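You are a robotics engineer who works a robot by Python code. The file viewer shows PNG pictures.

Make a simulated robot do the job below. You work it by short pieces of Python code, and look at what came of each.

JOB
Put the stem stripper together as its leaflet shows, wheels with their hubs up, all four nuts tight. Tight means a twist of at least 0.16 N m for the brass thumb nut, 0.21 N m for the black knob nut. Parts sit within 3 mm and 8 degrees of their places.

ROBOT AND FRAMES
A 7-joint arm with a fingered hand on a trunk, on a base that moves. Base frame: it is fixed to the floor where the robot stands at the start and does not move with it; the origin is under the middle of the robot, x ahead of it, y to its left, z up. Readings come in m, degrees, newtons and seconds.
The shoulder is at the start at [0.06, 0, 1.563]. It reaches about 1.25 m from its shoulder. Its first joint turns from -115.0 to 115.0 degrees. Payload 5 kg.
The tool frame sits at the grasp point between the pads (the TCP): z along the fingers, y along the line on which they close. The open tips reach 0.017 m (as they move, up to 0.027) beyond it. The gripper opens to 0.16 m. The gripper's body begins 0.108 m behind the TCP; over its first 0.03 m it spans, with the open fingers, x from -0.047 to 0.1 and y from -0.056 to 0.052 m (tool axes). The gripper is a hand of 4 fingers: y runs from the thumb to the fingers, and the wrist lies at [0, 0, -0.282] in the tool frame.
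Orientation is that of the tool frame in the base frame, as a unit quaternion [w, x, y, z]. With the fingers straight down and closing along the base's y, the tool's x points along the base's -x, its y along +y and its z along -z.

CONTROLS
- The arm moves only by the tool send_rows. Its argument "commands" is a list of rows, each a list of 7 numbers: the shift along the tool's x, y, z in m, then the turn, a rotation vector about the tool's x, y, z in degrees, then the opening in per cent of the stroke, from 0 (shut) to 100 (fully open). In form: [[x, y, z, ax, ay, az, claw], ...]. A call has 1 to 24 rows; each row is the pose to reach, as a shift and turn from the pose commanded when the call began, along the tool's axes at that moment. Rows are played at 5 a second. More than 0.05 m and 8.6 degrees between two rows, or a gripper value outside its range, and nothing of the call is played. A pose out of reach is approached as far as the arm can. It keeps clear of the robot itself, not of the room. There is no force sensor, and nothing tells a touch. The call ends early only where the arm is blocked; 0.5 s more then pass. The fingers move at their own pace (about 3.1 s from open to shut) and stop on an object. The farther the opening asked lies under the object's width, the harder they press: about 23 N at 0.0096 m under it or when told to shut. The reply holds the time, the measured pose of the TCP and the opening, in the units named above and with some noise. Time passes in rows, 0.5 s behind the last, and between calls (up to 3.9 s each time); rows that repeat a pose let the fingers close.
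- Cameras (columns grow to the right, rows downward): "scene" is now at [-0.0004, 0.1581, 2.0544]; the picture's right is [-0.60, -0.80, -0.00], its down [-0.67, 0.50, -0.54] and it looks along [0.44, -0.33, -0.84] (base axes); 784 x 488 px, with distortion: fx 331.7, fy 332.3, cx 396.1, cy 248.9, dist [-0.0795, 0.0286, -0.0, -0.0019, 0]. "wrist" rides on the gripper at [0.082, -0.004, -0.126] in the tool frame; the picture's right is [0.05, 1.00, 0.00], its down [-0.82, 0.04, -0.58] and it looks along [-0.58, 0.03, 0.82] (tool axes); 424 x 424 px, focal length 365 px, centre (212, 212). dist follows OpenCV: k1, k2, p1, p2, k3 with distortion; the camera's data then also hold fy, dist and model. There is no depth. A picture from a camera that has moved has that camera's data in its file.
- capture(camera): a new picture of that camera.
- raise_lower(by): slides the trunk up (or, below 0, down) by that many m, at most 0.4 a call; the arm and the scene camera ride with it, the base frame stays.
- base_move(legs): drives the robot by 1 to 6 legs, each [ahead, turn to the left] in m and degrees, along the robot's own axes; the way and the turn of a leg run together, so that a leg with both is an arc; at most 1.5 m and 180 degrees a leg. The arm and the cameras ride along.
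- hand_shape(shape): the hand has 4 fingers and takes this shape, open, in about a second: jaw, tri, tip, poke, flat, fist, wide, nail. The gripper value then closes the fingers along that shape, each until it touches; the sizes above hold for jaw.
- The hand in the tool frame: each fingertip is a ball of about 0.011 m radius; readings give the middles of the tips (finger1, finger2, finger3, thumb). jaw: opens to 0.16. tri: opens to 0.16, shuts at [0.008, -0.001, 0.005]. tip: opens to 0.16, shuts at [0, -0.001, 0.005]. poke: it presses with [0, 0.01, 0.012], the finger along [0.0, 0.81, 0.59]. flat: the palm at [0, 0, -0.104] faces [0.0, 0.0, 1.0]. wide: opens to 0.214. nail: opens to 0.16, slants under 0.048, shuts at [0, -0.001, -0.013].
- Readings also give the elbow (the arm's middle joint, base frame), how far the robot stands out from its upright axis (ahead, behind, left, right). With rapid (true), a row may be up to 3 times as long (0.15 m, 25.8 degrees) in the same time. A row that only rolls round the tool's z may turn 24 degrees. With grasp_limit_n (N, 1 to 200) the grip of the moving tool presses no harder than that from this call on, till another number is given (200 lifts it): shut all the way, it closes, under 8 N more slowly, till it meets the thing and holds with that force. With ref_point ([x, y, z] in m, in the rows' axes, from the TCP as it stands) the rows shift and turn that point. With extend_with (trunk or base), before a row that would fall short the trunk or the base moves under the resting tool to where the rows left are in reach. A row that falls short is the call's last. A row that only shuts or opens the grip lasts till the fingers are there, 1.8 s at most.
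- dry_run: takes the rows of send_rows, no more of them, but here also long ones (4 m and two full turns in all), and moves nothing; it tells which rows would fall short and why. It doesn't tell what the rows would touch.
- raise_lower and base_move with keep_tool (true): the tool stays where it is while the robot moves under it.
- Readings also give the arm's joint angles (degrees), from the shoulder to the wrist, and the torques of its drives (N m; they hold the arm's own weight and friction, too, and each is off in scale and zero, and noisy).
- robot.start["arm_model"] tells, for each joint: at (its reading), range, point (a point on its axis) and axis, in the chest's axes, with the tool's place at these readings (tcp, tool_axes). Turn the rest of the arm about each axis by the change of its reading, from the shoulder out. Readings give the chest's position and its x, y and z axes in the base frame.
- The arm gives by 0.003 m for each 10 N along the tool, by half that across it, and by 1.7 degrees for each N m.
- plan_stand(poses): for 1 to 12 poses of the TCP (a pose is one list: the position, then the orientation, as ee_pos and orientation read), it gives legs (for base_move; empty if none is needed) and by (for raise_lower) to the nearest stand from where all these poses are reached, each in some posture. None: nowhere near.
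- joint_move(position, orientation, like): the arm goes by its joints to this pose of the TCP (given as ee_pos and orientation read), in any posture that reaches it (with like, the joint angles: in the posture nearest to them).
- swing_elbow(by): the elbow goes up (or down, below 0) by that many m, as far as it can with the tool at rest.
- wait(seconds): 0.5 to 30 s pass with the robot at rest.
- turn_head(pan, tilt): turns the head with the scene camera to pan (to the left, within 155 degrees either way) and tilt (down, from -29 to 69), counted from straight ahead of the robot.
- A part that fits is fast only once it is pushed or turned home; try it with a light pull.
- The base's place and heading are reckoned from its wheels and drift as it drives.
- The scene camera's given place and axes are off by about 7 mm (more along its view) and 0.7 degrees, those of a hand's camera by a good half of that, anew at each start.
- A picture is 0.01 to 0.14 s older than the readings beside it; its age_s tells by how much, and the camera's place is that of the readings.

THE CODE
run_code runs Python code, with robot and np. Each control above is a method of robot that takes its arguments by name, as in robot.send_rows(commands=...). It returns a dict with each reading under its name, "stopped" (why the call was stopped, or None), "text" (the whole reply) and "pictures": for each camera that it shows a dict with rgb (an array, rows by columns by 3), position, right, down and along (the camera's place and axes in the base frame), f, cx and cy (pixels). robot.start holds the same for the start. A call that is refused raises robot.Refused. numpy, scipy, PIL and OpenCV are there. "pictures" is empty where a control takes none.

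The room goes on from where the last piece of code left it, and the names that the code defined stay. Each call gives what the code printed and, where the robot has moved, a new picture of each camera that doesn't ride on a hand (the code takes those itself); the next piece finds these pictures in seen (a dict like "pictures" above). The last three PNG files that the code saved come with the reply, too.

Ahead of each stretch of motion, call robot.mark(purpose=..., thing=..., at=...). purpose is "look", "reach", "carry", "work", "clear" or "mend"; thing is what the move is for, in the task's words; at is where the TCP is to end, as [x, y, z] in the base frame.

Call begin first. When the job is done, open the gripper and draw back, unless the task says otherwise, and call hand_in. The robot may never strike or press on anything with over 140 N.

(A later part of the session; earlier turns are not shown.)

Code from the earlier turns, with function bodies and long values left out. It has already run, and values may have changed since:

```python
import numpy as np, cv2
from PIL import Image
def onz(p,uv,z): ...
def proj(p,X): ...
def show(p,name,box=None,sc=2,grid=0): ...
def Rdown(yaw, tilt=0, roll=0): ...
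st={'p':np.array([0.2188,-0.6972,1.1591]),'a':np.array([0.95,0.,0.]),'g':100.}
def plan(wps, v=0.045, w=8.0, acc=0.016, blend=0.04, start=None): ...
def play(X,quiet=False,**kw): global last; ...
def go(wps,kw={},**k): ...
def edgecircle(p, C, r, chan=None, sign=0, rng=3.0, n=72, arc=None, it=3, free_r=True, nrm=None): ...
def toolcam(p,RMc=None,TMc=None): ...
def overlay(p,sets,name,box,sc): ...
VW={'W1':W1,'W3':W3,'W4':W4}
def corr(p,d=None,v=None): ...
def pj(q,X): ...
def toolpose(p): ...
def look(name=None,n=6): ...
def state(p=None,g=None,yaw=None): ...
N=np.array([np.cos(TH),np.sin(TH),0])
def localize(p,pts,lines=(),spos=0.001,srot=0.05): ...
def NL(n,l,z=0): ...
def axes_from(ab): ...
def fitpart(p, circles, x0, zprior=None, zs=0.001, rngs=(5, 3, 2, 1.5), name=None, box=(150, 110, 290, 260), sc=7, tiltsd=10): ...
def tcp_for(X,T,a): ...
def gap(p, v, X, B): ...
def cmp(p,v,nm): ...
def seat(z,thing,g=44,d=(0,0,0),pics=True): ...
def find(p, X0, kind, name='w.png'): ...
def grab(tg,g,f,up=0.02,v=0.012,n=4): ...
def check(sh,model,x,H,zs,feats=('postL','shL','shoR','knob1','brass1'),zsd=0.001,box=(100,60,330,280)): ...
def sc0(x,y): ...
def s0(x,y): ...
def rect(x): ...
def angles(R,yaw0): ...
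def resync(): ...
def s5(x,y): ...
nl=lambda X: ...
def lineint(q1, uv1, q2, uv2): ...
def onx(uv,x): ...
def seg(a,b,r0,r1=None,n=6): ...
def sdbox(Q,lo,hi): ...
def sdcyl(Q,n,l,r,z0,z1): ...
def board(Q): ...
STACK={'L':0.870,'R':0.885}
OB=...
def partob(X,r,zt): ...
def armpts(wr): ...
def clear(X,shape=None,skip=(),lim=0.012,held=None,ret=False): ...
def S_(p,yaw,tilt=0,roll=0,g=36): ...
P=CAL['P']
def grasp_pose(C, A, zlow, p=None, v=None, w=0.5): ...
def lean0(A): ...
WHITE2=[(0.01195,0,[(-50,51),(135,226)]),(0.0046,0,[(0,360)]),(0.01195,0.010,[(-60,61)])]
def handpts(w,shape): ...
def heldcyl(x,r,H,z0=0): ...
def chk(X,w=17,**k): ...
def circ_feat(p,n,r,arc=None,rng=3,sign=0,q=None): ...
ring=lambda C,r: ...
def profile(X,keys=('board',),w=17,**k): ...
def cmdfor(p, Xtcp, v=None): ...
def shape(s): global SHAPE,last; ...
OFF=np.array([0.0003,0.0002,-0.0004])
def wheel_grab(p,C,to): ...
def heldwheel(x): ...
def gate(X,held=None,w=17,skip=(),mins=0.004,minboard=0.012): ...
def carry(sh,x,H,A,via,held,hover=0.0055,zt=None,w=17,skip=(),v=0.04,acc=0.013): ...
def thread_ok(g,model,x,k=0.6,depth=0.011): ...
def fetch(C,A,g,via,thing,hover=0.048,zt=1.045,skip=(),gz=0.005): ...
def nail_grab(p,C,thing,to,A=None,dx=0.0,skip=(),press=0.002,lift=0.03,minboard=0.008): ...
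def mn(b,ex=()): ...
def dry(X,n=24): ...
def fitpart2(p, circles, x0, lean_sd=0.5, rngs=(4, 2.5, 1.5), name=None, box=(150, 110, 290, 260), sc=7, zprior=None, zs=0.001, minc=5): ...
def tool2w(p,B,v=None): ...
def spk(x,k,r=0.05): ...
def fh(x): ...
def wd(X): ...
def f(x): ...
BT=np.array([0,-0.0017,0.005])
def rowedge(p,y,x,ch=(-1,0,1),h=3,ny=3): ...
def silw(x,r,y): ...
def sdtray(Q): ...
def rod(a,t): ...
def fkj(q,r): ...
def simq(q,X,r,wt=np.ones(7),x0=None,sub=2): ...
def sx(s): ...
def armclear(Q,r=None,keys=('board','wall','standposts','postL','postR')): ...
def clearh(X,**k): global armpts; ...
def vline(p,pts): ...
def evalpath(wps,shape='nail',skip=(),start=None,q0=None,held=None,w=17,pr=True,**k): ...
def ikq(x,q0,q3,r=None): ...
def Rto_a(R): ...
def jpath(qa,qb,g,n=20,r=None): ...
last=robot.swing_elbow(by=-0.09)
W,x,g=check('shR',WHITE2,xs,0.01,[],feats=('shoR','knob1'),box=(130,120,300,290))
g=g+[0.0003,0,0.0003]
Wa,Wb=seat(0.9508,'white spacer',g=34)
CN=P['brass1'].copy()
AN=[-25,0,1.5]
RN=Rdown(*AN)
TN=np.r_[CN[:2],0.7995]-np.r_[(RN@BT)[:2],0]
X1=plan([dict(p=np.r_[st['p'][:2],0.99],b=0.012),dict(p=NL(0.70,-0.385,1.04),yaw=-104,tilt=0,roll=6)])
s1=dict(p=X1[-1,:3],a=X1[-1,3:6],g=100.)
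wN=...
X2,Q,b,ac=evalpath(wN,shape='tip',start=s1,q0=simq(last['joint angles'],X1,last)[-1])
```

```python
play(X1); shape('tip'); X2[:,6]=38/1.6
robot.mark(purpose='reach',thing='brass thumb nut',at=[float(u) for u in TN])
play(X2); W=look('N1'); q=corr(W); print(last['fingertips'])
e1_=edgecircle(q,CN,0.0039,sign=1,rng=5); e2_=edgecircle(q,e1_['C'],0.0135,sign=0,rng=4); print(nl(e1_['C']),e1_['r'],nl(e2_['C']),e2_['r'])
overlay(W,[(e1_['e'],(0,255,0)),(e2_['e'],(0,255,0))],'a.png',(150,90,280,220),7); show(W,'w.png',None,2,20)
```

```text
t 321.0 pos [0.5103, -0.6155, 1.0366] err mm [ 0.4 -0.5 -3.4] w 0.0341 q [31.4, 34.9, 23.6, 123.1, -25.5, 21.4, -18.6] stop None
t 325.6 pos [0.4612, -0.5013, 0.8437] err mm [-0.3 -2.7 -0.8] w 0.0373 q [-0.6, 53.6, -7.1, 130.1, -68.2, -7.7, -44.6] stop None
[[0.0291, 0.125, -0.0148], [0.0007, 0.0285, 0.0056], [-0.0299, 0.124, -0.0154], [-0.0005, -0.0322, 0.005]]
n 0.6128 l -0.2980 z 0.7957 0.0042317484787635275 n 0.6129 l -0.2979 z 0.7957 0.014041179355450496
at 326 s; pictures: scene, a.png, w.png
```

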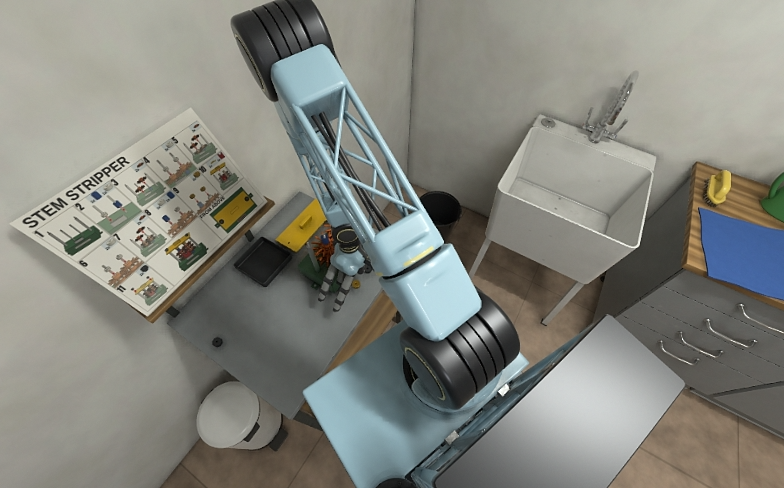

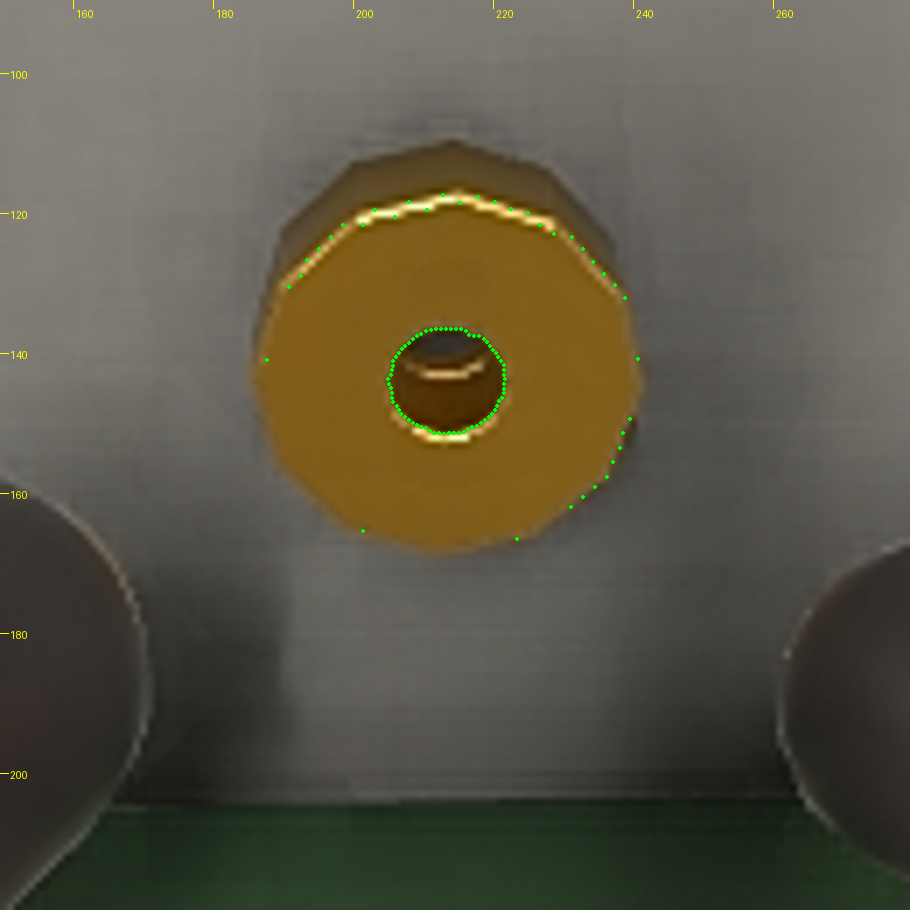

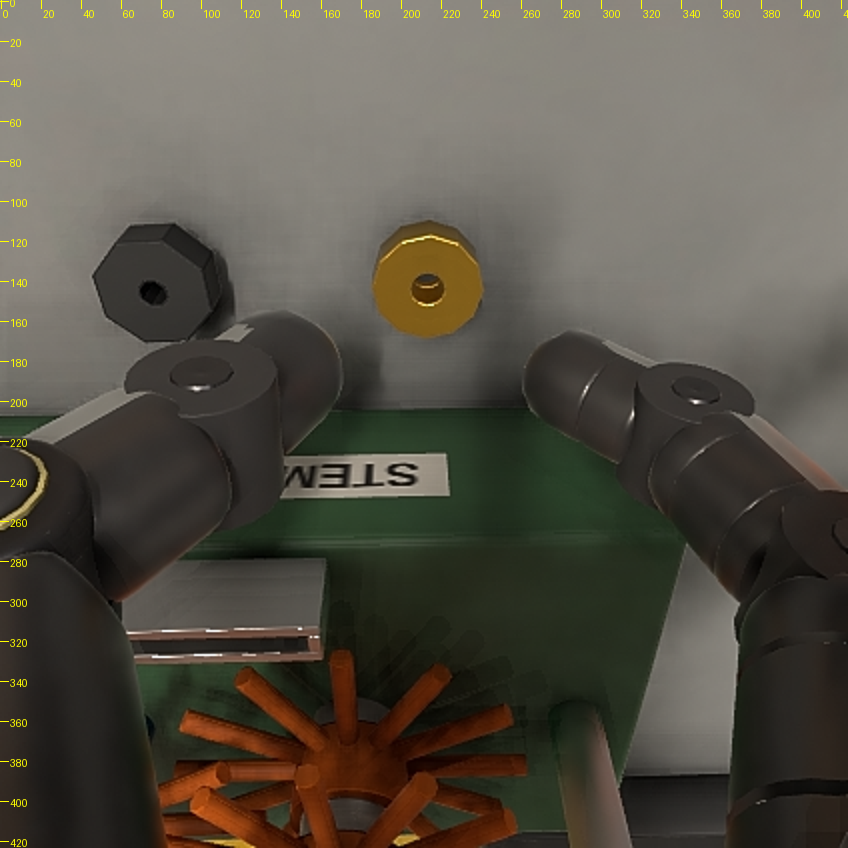

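```python
CN=e1_['C'].copy(); AN=[-11,0,1.5]; RN=Rdown(*AN); BT=np.array([0,-0.0012,0.005])
T=np.r_[CN[:2]-(RN@BT)[:2],0.7996]; tg=cmdfor(W,T); tg[2]=0.3*tg[2]+0.7*(0.7996-OFF[2]); print(nl(T),nl(tg))
X=plan([dict(p=tg+[0,0,0.018],yaw=AN[0],b=0.008),dict(p=tg,v=0.008)],v=0.02,acc=0.01,w=8); b=clearh(X,skip=('brass1','table')); print(mn(b)); assert min(v[0] for v in b.values())>0.003
r=play(np.vstack([X,[S_(tg,*AN,16)]*6]),grasp_limit_n=8); print(r['fingertips']); W0=look()
NUT=[(0.0139,0,[(-50,51),(135,226)]),(0.0042,0,[(0,360)]),(0.0139,0.010,[(-55,56)])]
x0,_=fitpart(W0,NUT,[0,-0.001,0.004]+lean0(st['a']),zprior=0.004,name='b.png',box=(150,120,280,250),sc=5)
assert 0.018<r['grip_width']<0.028
robot.mark(purpose='carry',thing='brass thumb nut',at=[float(P['shL'][0]),float(P['shL'][1]),0.985])
r=go([dict(d=[0,0,0.02],v=0.007)]); print(r['fingertips']); W=look()
xn,a=fitpart(W,NUT,x0,zprior=x0[2]+0.0003,name='a.png',box=(150,120,280,250),sc=5)
```

```text
n 0.6126 l -0.2970 z 0.7996 n 0.6121 l -0.2957 z 0.8000
knob1-th 6
t 328.9 pos [0.461, -0.5002, 0.7996] err mm [ 0.1 -0.5 -0.4] w 0.0251 q [-7.8, 60.6, -14.2, 127.1, -66.6, -14.9, -56.2] stop None
[[0.0304, 0.0984, 0.0033], [0.0009, 0.0216, 0.0061], [-0.0303, 0.0983, 0.0024], [0.0004, -0.0249, 0.004]]
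top [ 1.76 -0.95  0.96] lean [ 0.3 -1.5] bottom [ 1.82 -1.21 10.96] med 0.18 134 / 135
t 330.0 pos [0.4611, -0.4994, 0.8175] err mm [ 0.2  0.3 -2.5] w 0.0251 q [-6.1, 57.8, -12.5, 128.3, -69.5, -12.8, -54.4] stop None
[[0.0298, 0.095, 0.0054], [0.0009, 0.0216, 0.0061], [-0.0299, 0.0948, 0.0037], [-0.0004, -0.0235, 0.004]]
top [ 1.61 -0.84  1.23] lean [ 0. -1.] bottom [ 1.61 -1.02 11.23] med 0.19 131 / 135
at 330 s; pictures: scene, b.png, a.png
```

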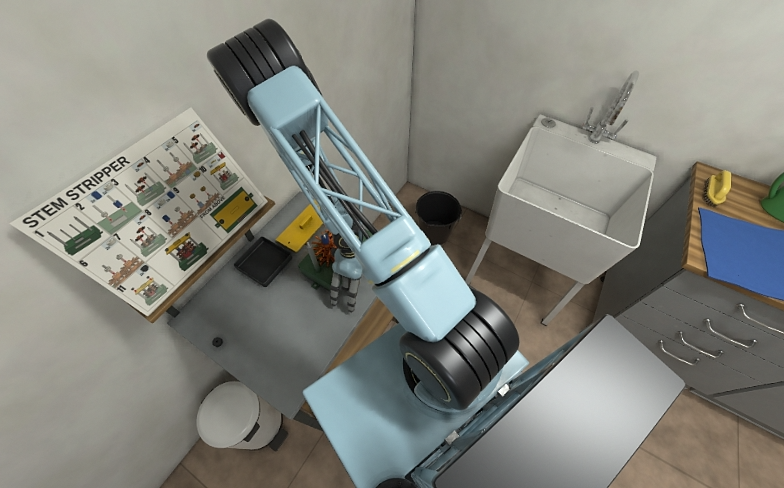

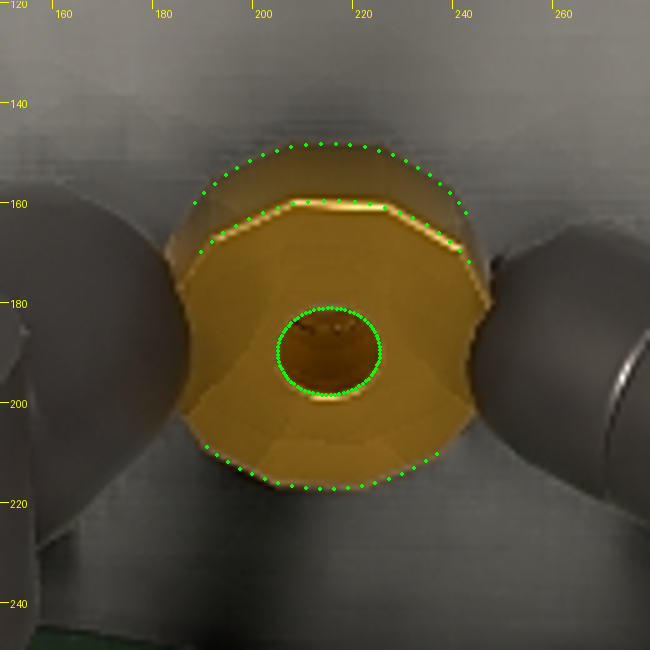

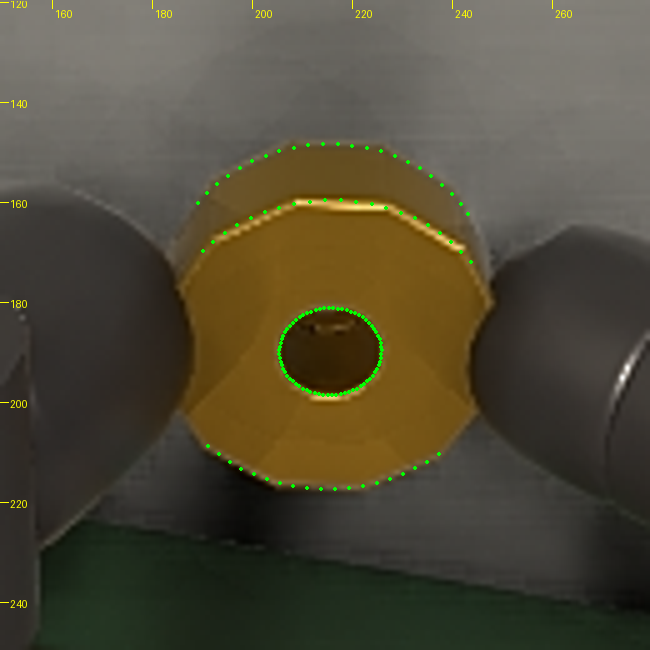

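```python
OB.pop('brass1',None); tc=corr(toolcam(W))
def atz(x,z):
    x=np.array(x,float); d=x[:3]-tc['position']; x[:3]=tc['position']+d*(z-tc['position'][2])/d[2]; return x
xn=atz(xn,0.0024); HN=0.016; held=heldcyl(xn,0.0143,HN); print(xn)
A=[-36,0,1.2]; a,_,_=axes_from(xn[3:]); t=tcp_for(P['shL']+[0,0,0.005],xn[:3]+a*HN,A)-OFF
wps=[dict(p=NL(0.605,-0.30,0.93),yaw=-18,b=0.04),dict(p=NL(0.635,-0.31,1.035),yaw=-30,b=0.04),dict(p=np.r_[t[:2],1.035],yaw=A[0],tilt=A[1],roll=A[2],b=0.016),dict(p=t+[0,0,0.012],v=0.02,b=0.005),dict(p=t,v=0.008)]
X,Q,b,ac=evalpath(wps,held=held,w=24,v=0.04,acc=0.013); assert min(v[0] for k,v in b.items())>0.003
play(X); W=look('N1p'); q=corr(W)
x,_=fitpart(W,NUT,xn,zprior=xn[2],zs=0.001,name='a.png',box=(150,120,280,250),sc=5)
overlay(W,[(proj(q,[P[k] for k in('shL','shR','postL','shoL','covR','knob1')]),(255,0,0))],'w.png',(0,0,424,424),2.4)
```

```text
[ 0.0009 -0.0008  0.0024  0.0002 -0.0181]
13 q [ 32.  46.  37. 119. -50.  32. -57.] q4max 134.0 {'table': (26, 'held', 0), 'base': (26, 'th', 0), 'slot': (25, 'th', 0), 'postL': (16, 'f1', 12), 'shL': (9, 'held', 12), 'stackL': (17, 'palm', 0)} arm {}
t 333.5 pos [0.5661, -0.5663, 0.9949] err mm [ 1.5  0.9 -1. ] w 0.0248 q [-29.2, 46.3, -38.9, 119.1, -125.0, -35.2, 32.5] stop None
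top [ 2.34 -0.89  0.05] lean [ 2.4 -2. ] bottom [ 2.75 -1.24 10.04] med 0.2 133 / 135
at 333 s; pictures: scene, a.png, w.png
```

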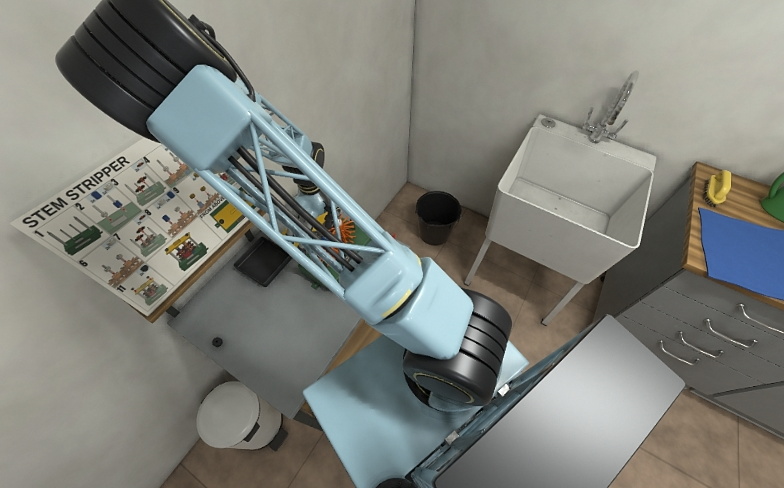

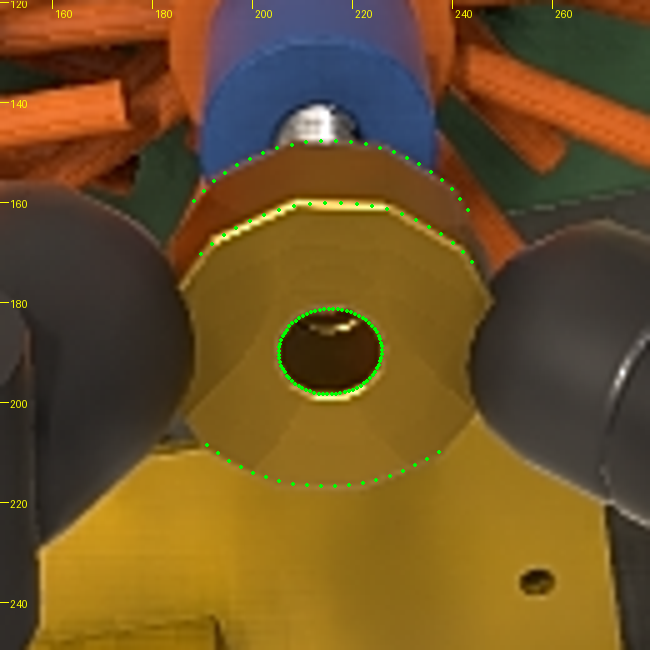

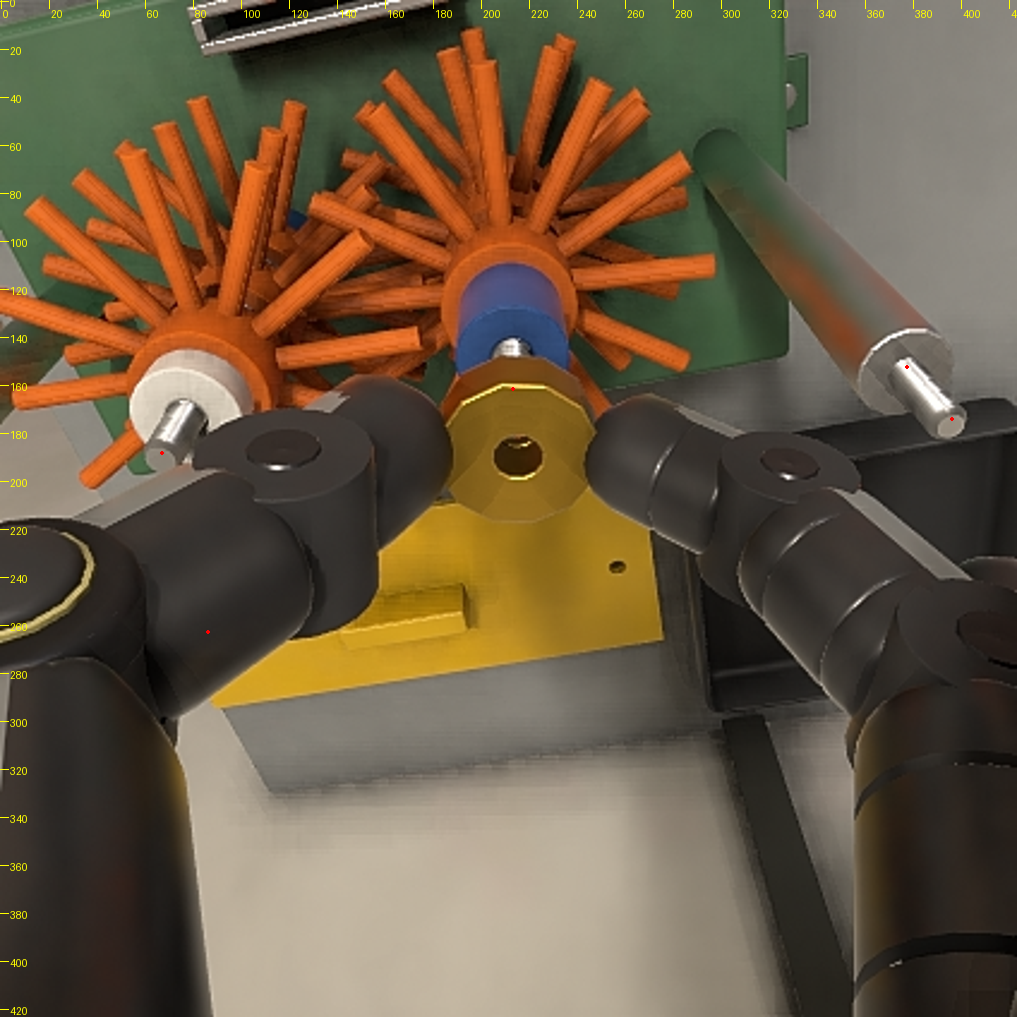

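```python
print(nl(last['elbow']),{k:round(v[0]*1000) for k,v in armclear([last['joint angles']]).items()}, last['joints allow a turn about the tool\'s z of'] if 'joints allow a turn about the tool\'s z of' in last else '')
RF_={'postL':0.002,'postR':0.002,'shL':0.003,'shR':0.003,'shoL':0.0079,'shoR':0.0079}
def marks(W,d,name='b.png',show_=True):
    q=corr(W); pts=[]; es=[]
    for k,uv in d.items():
        C=P[k] if uv is None else onz(q,uv,P[k][2])
        e=edgecircle(q,C,RF_[k],sign=0,rng=2.0,free_r=False); pts.append((P[k],e['uv'],0.35)); es.append(e); print(k,e['uv'].round(1),e['n'],round(e['res'],2),end='; ')
    print()
    if show_:
        I=Image.new('RGB',(300*len(es),300))
        for i,e in enumerate(es):
            x,y=np.round(e['uv']).astype(int); overlay(W,[(e['e'],(0,255,0)),([e['uv']],(255,0,0))],'t.png',(x-25,y-25,x+25,y+25),6); I.paste(Image.open('t.png'),(300*i,0))
        I.save(name); __import__('os').remove('t.png')
    return pts
pts=marks(W,{'postL':(394.2,176.7),'shoL':(376.5,154),'shR':(66.8,189)})
v,res=localize(W,pts,[],spos=0.0015); print((v[:3]*1000).round(1),res.round(1)); cmp(W,v,'N1')
x=atz(x,0.0024); x[3:]=xn[3:]; a,_,_=axes_from(x[3:]); g=gap(W,v,P['shL'],x[:3]+a*HN)
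```

```text
n 0.6067 l -0.0739 z 1.6478 {'board': 167, 'wall': 281, 'standposts': 273, 'postL': 220, 'postR': 241} [150.0, -230.0]
postL [396.1 177.4] 67 0.03; shoL [376.7 155.1] 43 0.15; shR [ 65.9 187.8] 41 0.09; 
[-0.5  0.6 -0.8] [-0.9 -0.9  1.  -0.4  0.1  7.4]
N1 true-cmd [ 1.4  1.  -0.1] cam-true [ 0.6 -0.5  0.8] ee-true [-0.3  0.4 -0.9] rot cam-cmd [0.04 0.07 0.27]
gap mm [-1.32 -0.18 -5.32]
at 333 s; pictures: b.png
```

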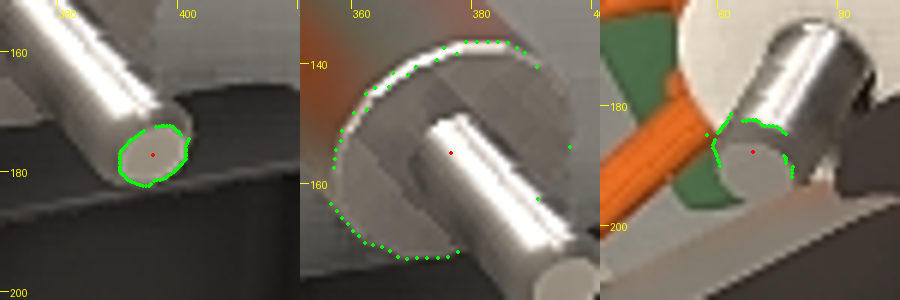

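```python
go([dict(d=[g[0]*0.9,g[1]*0.9,g[2]+0.0025],v=0.003,b=0.001),dict(d=[0,0,-0.0055],v=0.002)]); W2=look(); print(last['fingertips'],last['joint torques'])
x2,_=fitpart(W2,NUT,x,zprior=x[2],zs=0.001); print(pj(tc,x[:3]),pj(tc,x2[:3]))
show(np.hstack([W['rgb'][90:250,130:300],W2['rgb'][90:250,130:300]]),'w.png',None,4.5)
```

```text
t 334.6 pos [0.5638, -0.5673, 0.9857] err mm [ 0.4  0.  -1.9] w 0.0247 q [-28.5, 47.0, -38.0, 119.1, -124.0, -34.5, 31.5] stop None
[[0.0289, 0.0944, 0.0046], [0.0009, 0.0216, 0.0061], [-0.0299, 0.0948, 0.0037], [-0.0004, -0.0235, 0.004]] [0.31, -34.81, -8.36, -6.99, 0.06, -0.25, -0.3]
top [ 2.53 -0.86 -0.28] lean [ 2.1 -1.8] bottom [ 2.9  -1.16  9.7 ] med 0.2 131 / 135
[215.5618 189.9843] [215.6832 190.0112]
at 335 s; pictures: scene, w.png
```

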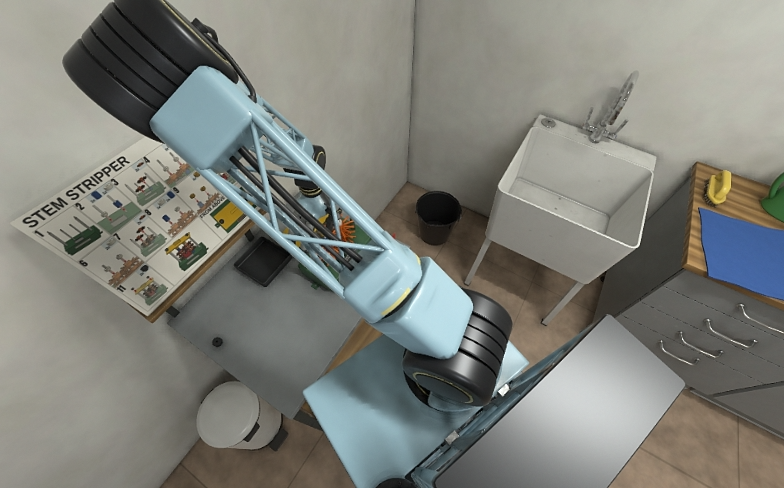

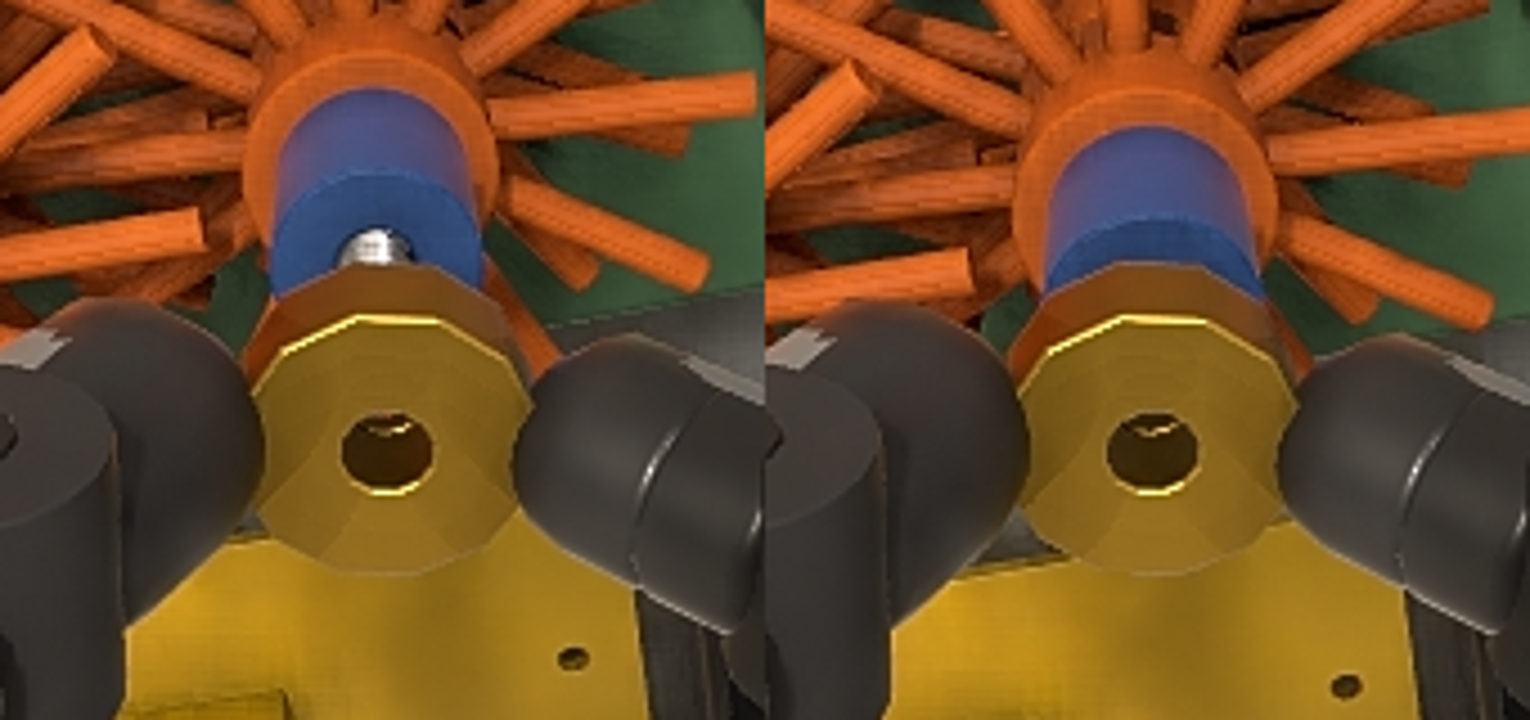

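```python
def nutstate(W,x,model=None,pr=True):
    x2,_=fitpart(W,model or NUT,x,zprior=x[2],zs=0.001); uv=pj(tc,x2[:3]); print('px',uv.round(2),'ee z',last['ee_pos'][2],'cam z',toolpose(W)[0][2].round(4),'cmd',st['p'][2].round(4),last['fingertips'][1],last['fingertips'][3],last['joint torques']); return x2
go([dict(d=[0,0,-0.005],v=0.002)]); W3=look(); x3=nutstate(W3,x2)
show(np.hstack([W2['rgb'][90:250,130:300],W3['rgb'][90:250,130:300]]),'w.png',None,4.5)
```

```text
t 335.4 pos [0.5638, -0.5672, 0.982] err mm [ 0.4  0.1 -0.6] w 0.0247 q [-28.2, 47.4, -37.6, 119.1, -123.5, -34.1, 31.1] stop None
top [ 2.63 -0.85 -0.45] lean [ 1.8 -1.4] bottom [ 2.94 -1.1   9.54] med 0.21 133 / 135
px [215.72 190.03] ee z 0.982 cam z 0.9823 cmd 0.9826 [0.0009, 0.0216, 0.0061] [-0.0004, -0.0235, 0.004] [-0.33, -34.18, -9.35, -8.5, -0.06, -0.1, -0.21]
at 335 s; pictures: scene, w.png
```

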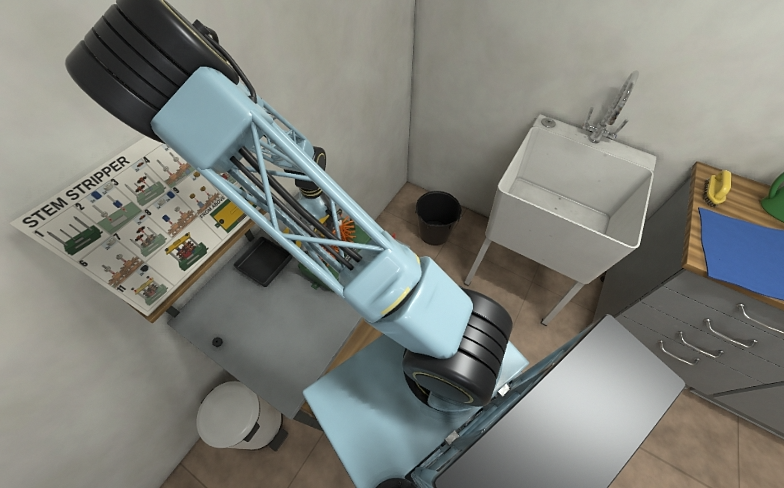

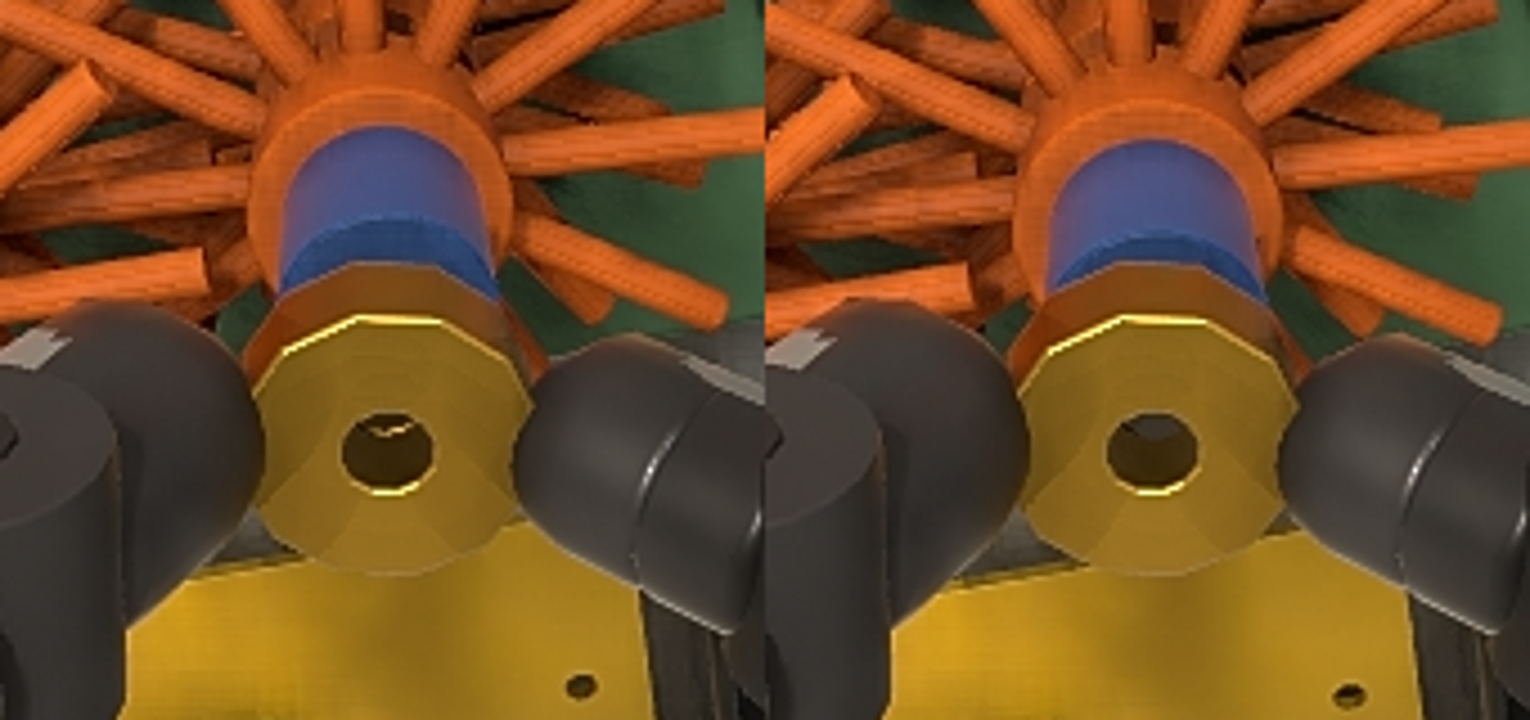

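```python
go([dict(d=[0,0,-0.004],v=0.002)]); W4=look(); x4=nutstate(W4,x3)
show(np.hstack([W3['rgb'][90:250,130:300],W4['rgb'][90:250,130:300]]),'w.png',None,4.5)
```

```text
t 336.0 pos [0.5644, -0.5668, 0.9794] err mm [1.  0.5 0.8] w 0.0246 q [-27.9, 47.6, -37.3, 119.0, -123.1, -33.9, 30.7] stop None
top [ 2.56 -0.45 -1.02] lean [ 1.6 -1.4] bottom [ 2.85 -0.69  8.97] med 0.21 132 / 135
px [216.7  190.96] ee z 0.9794 cam z 0.9804 cmd 0.9786 [-0.0005, 0.0214, 0.0059] [0.0001, -0.0235, 0.0031] [0.68, -31.75, -8.71, -6.62, -0.06, 0.38, 0.02]
at 336 s; pictures: scene, w.png
```

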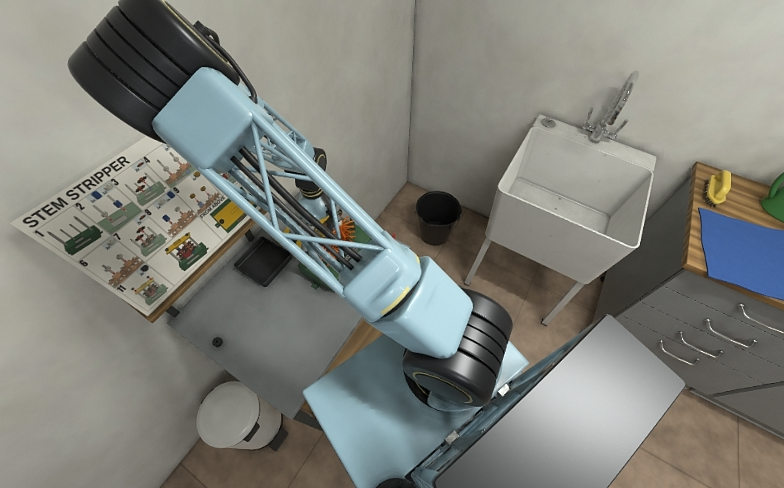

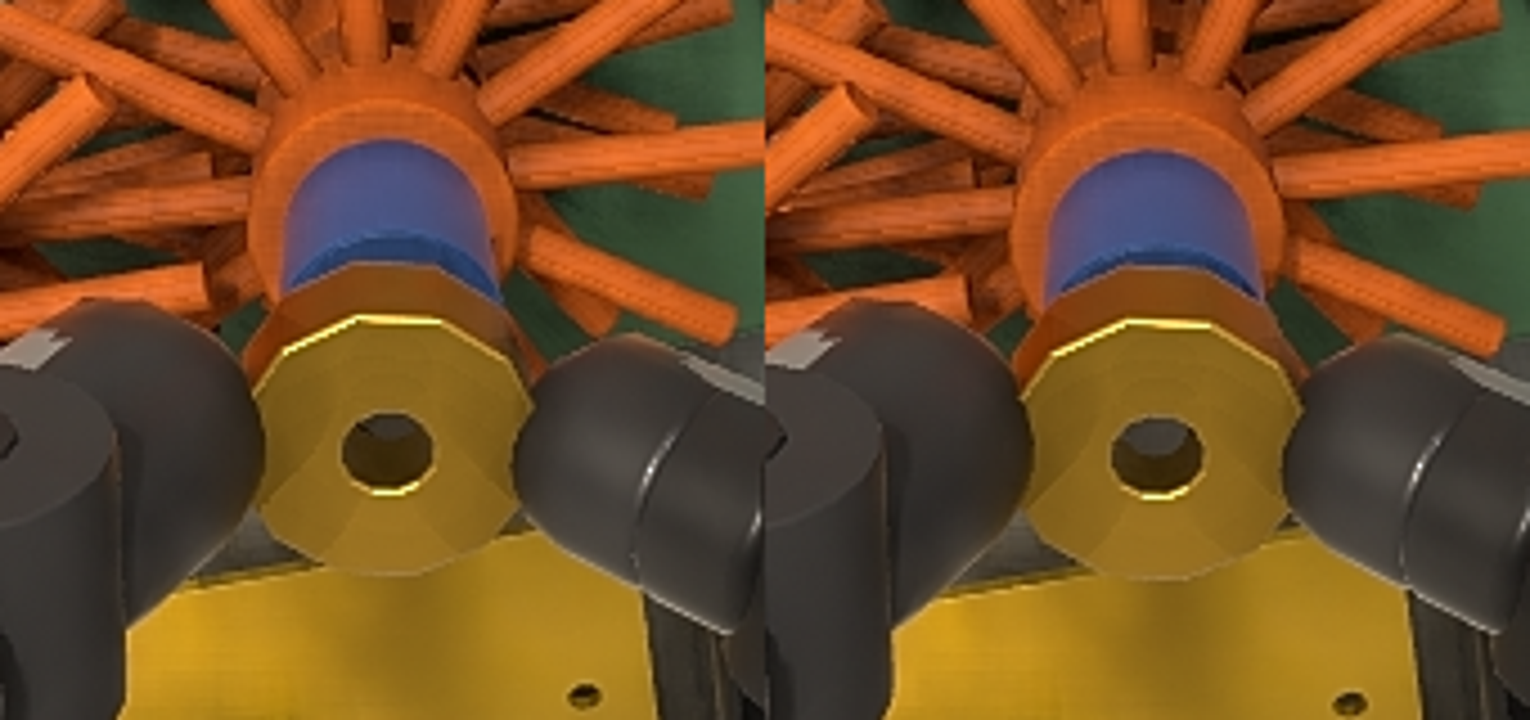

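```python
def ease(tot,vmax=20,acc=8):
    n=2
    while True:
        v=np.minimum(np.minimum((np.arange(n)+1)*acc,(n-np.arange(n))*acc),vmax)
        if v.sum()>=abs(tot): return np.cumsum(v)/v.sum()
        n+=1
def turnrows(x0,yaw,dz,g,off0,off1=None,roll=0.,vmax=20,acc=8):
    # turn about the vertical through the tool point off0 (commanded frame); off1 is that point at the end
    off0=np.array(off0); off1=off0 if off1 is None else np.array(off1); ax=x0[:3]+Rdown(*x0[3:6])@off0; X=[]
    for u in ease(yaw-x0[3],vmax,acc):
        a_=[x0[3]+(yaw-x0[3])*u,x0[4]*(1-u),x0[5]+(roll-x0[5])*u]; X.append(np.r_[ax+[0,0,dz*u]-Rdown(*a_)@(off0+(off1-off0)*u),a_,g/1.6])
    return np.array(X)
def playt(X,**kw):
    try: return play(X,**kw)
    except robot.Refused as ex:
        print('refused:',ex); return play(X,rapid=True,**kw)
X=turnrows(state(),-170,-0.0005,16,[0.0009,-0.0007,0.005],roll=0.5,vmax=16,acc=6); print(len(X),np.diff(np.r_[st['a'][0],X[:,3]]).round(1))
b=clearh(X,skip=('shL','stackL')); print(mn(b)); Q=simq(last['joint angles'],X,last); print(Q[-1].round(),{k:round(v[0]*1000) for k,v in armclear(Q).items()})
robot.mark(purpose='work',thing='brass thumb nut',at=[float(P['shL'][0]),float(P['shL'][1]),0.974])
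playt(X); W5=look(); x5=nutstate(W5,x4)
show(np.hstack([W4['rgb'][120:250,150:280],W5['rgb'][120:250,150:280]]),'a.png',None,6); show(W5,'w.png',None,2,20)
```

```text
11 [ -5.4 -10.9 -14.5 -14.5 -14.5 -14.5 -14.5 -14.5 -14.5 -10.9  -5.4]
postL-f1 9
[ -43.   60.  -57.  120. -105.  -48.  154.] {'board': 160, 'wall': 283, 'standposts': 276, 'postL': 203, 'postR': 227}
t 338.6 pos [0.5629, -0.5691, 0.9788] err mm [ 1.4 -1.   0.8] w 0.0251 q [-42.6, 59.8, -57.0, 119.5, -105.4, -48.8, 154.1] stop None
top [ 3.13 -0.83 -1.53] lean [ 5.2 -1. ] bottom [ 4.05 -1.    8.42] med 0.3 116 / 135
px [215.83 190.38] ee z 0.9788 cam z 0.9786 cmd 0.978 [0.0, 0.0211, 0.0057] [0.0001, -0.024, 0.003] [0.77, -32.33, -13.25, -3.69, -0.69, 0.3, -0.07]
at 339 s; pictures: scene, a.png, w.png
```

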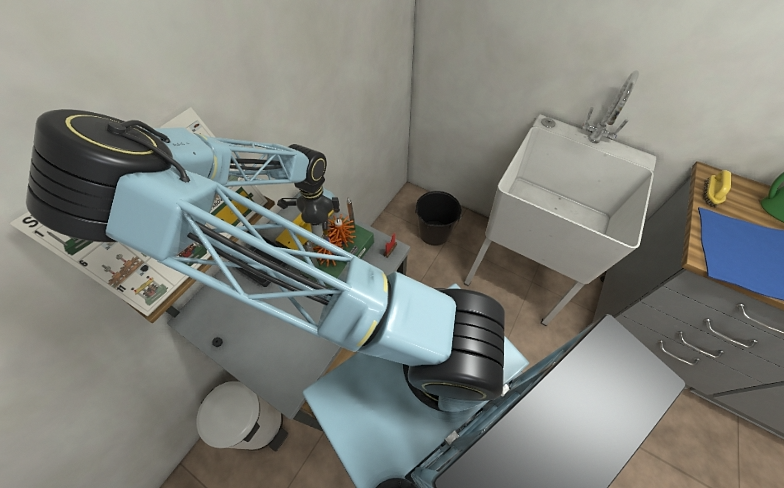

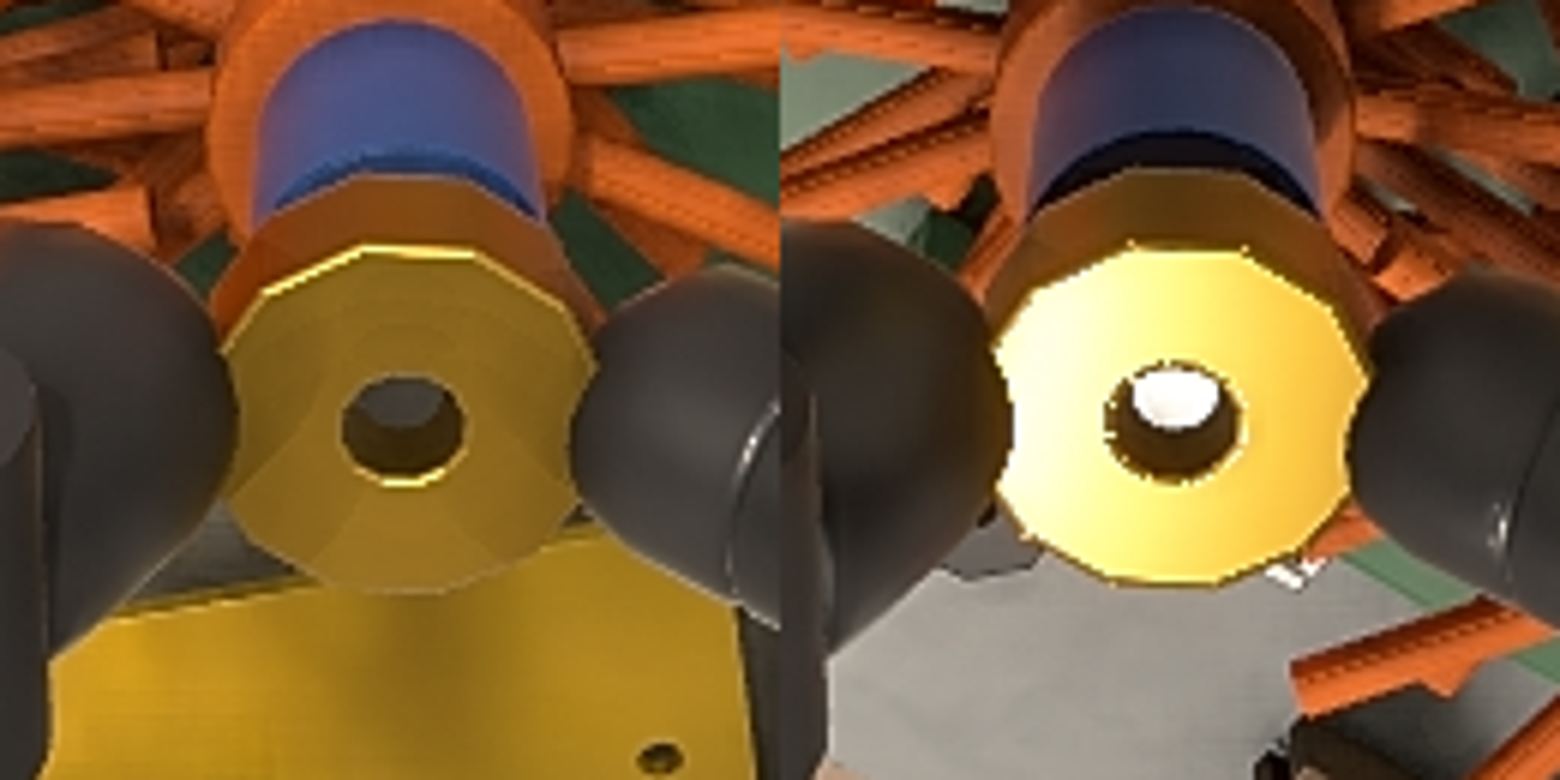

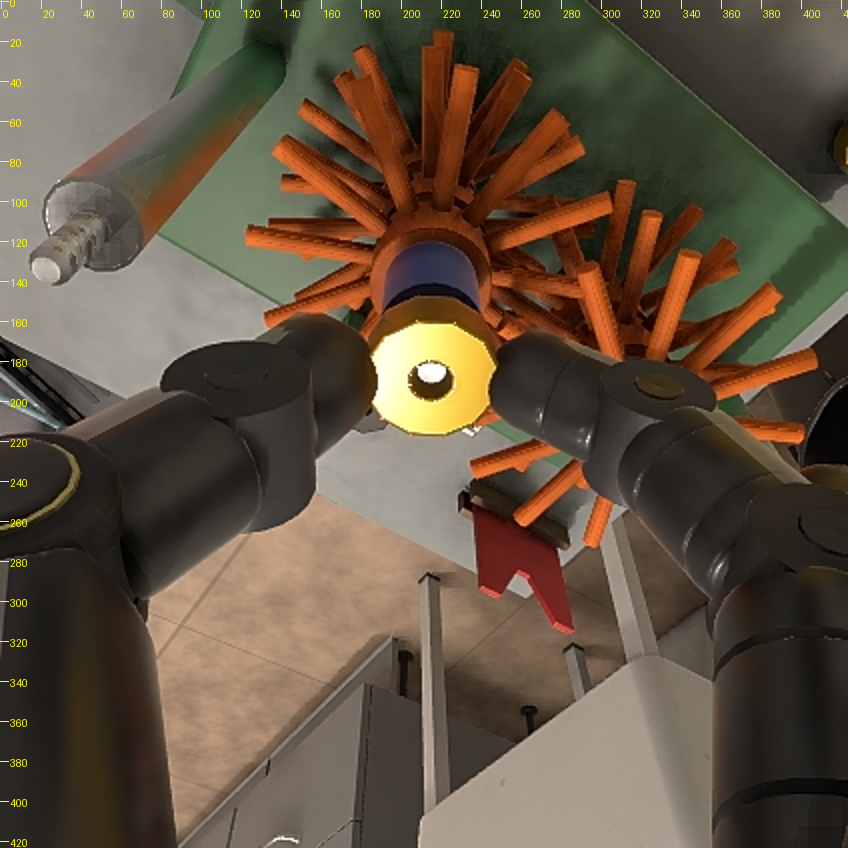

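```python
show(W3,'a.png',(230,150,424,340),5,10); show(W3,'b.png',(0,140,200,340),5,10)
```

```text
at 339 s; pictures: a.png, b.png
```

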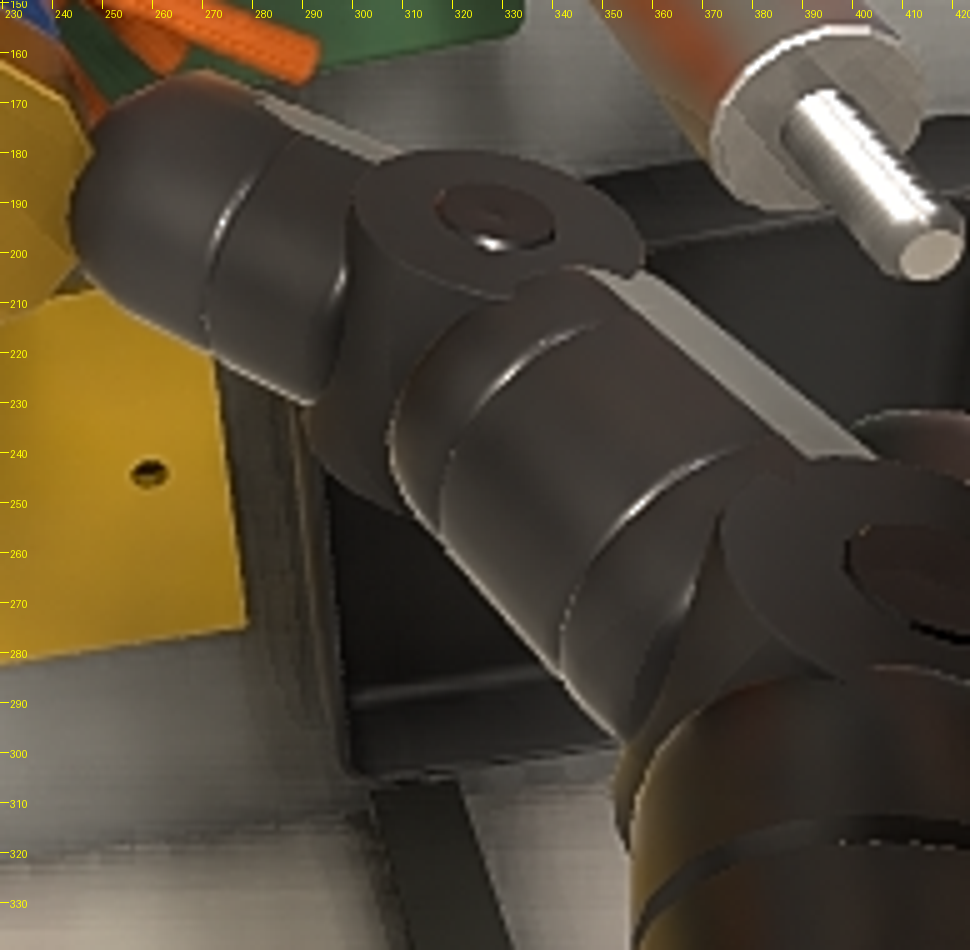

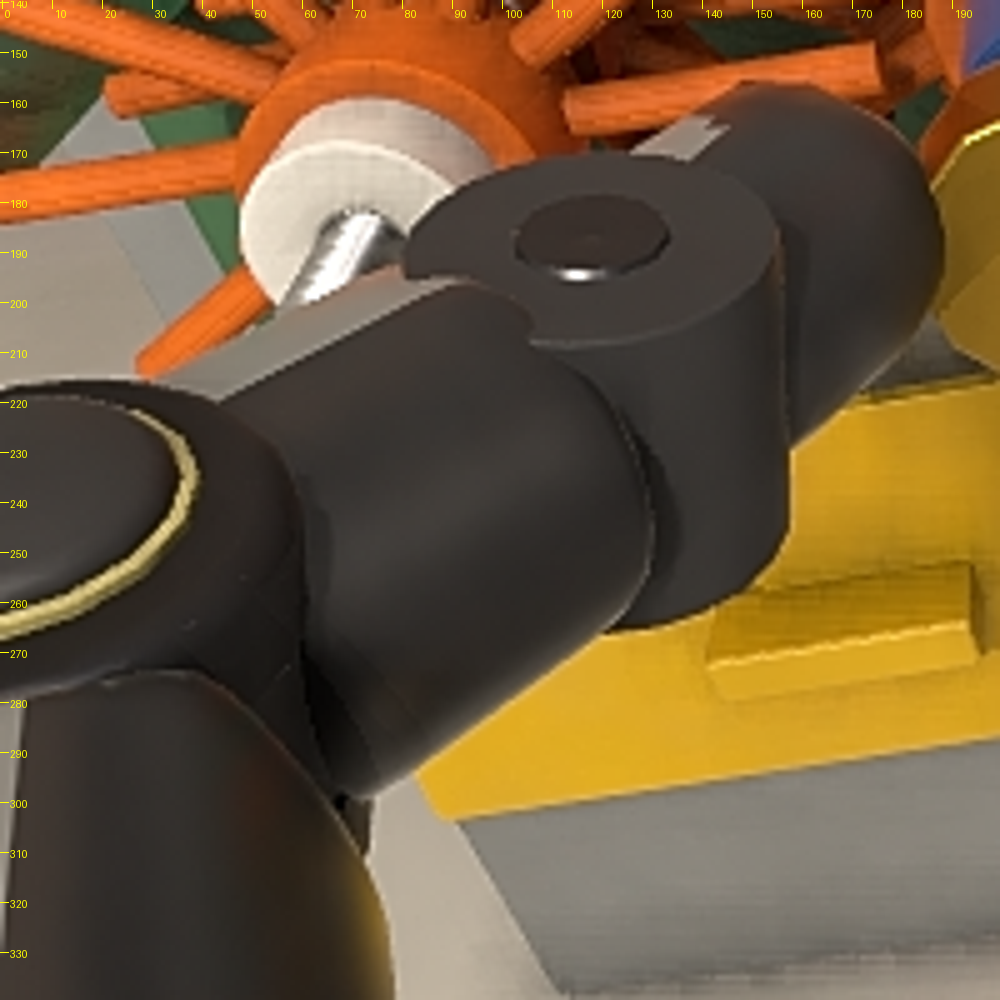

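```python
for x_ in (0.010,0.012):
    print(x_,'DIP',onx((328.5,194),x_).round(1),'edge',onx((358,199),x_).round(1),'PIP',onx((415,266),x_+0.001).round(1),'inner',onx((373.5,254),x_+0.001).round(1),'top',onx((405,241),x_+0.001).round(1))
    print('  thumb IP',onx((118,189),x_+0.002).round(1),'edge',onx((80.5,191),x_+0.002).round(1),'MP inner',onx((39,234),x_+0.006).round(1),'low',onx((15,215.5),x_+0.002).round(1))
print('back plate',onx((358,203),0.004).round(1),onx((404,240),0.004).round(1),'thumb',onx((80,192),0.005).round(1),onx((31,214),0.005).round(1))
```

```text
0.01 DIP [ 10.   40.7 -11.4] edge [ 10.   51.  -13.9] PIP [ 11.   55.5 -50. ] inner [ 11.   45.1 -45.5] top [ 11.   57.4 -38.7]
  thumb IP [ 12.  -35.6 -18. ] edge [ 12.  -47.9 -20.4] MP inner [ 16.  -49.9 -49.1] low [ 12.  -63.2 -35.9]
0.012 DIP [ 12.   39.4 -14.7] edge [ 12.   49.4 -17.1] PIP [ 13.   53.7 -52.2] inner [ 13.   43.6 -47.9] top [ 13.   55.6 -41.3]
  thumb IP [ 14.  -34.7 -21.2] edge [ 14.  -46.6 -23.5] MP inner [ 18.  -48.5 -51.5] low [ 14.  -61.5 -38.6]
back plate [ 4.  54.9 -7.3] [  4.   63.7 -29.4] thumb [  5.  -52.1 -10.3] [  5.  -64.2 -25.4]
at 339 s; pictures: none, as the robot has not moved
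```

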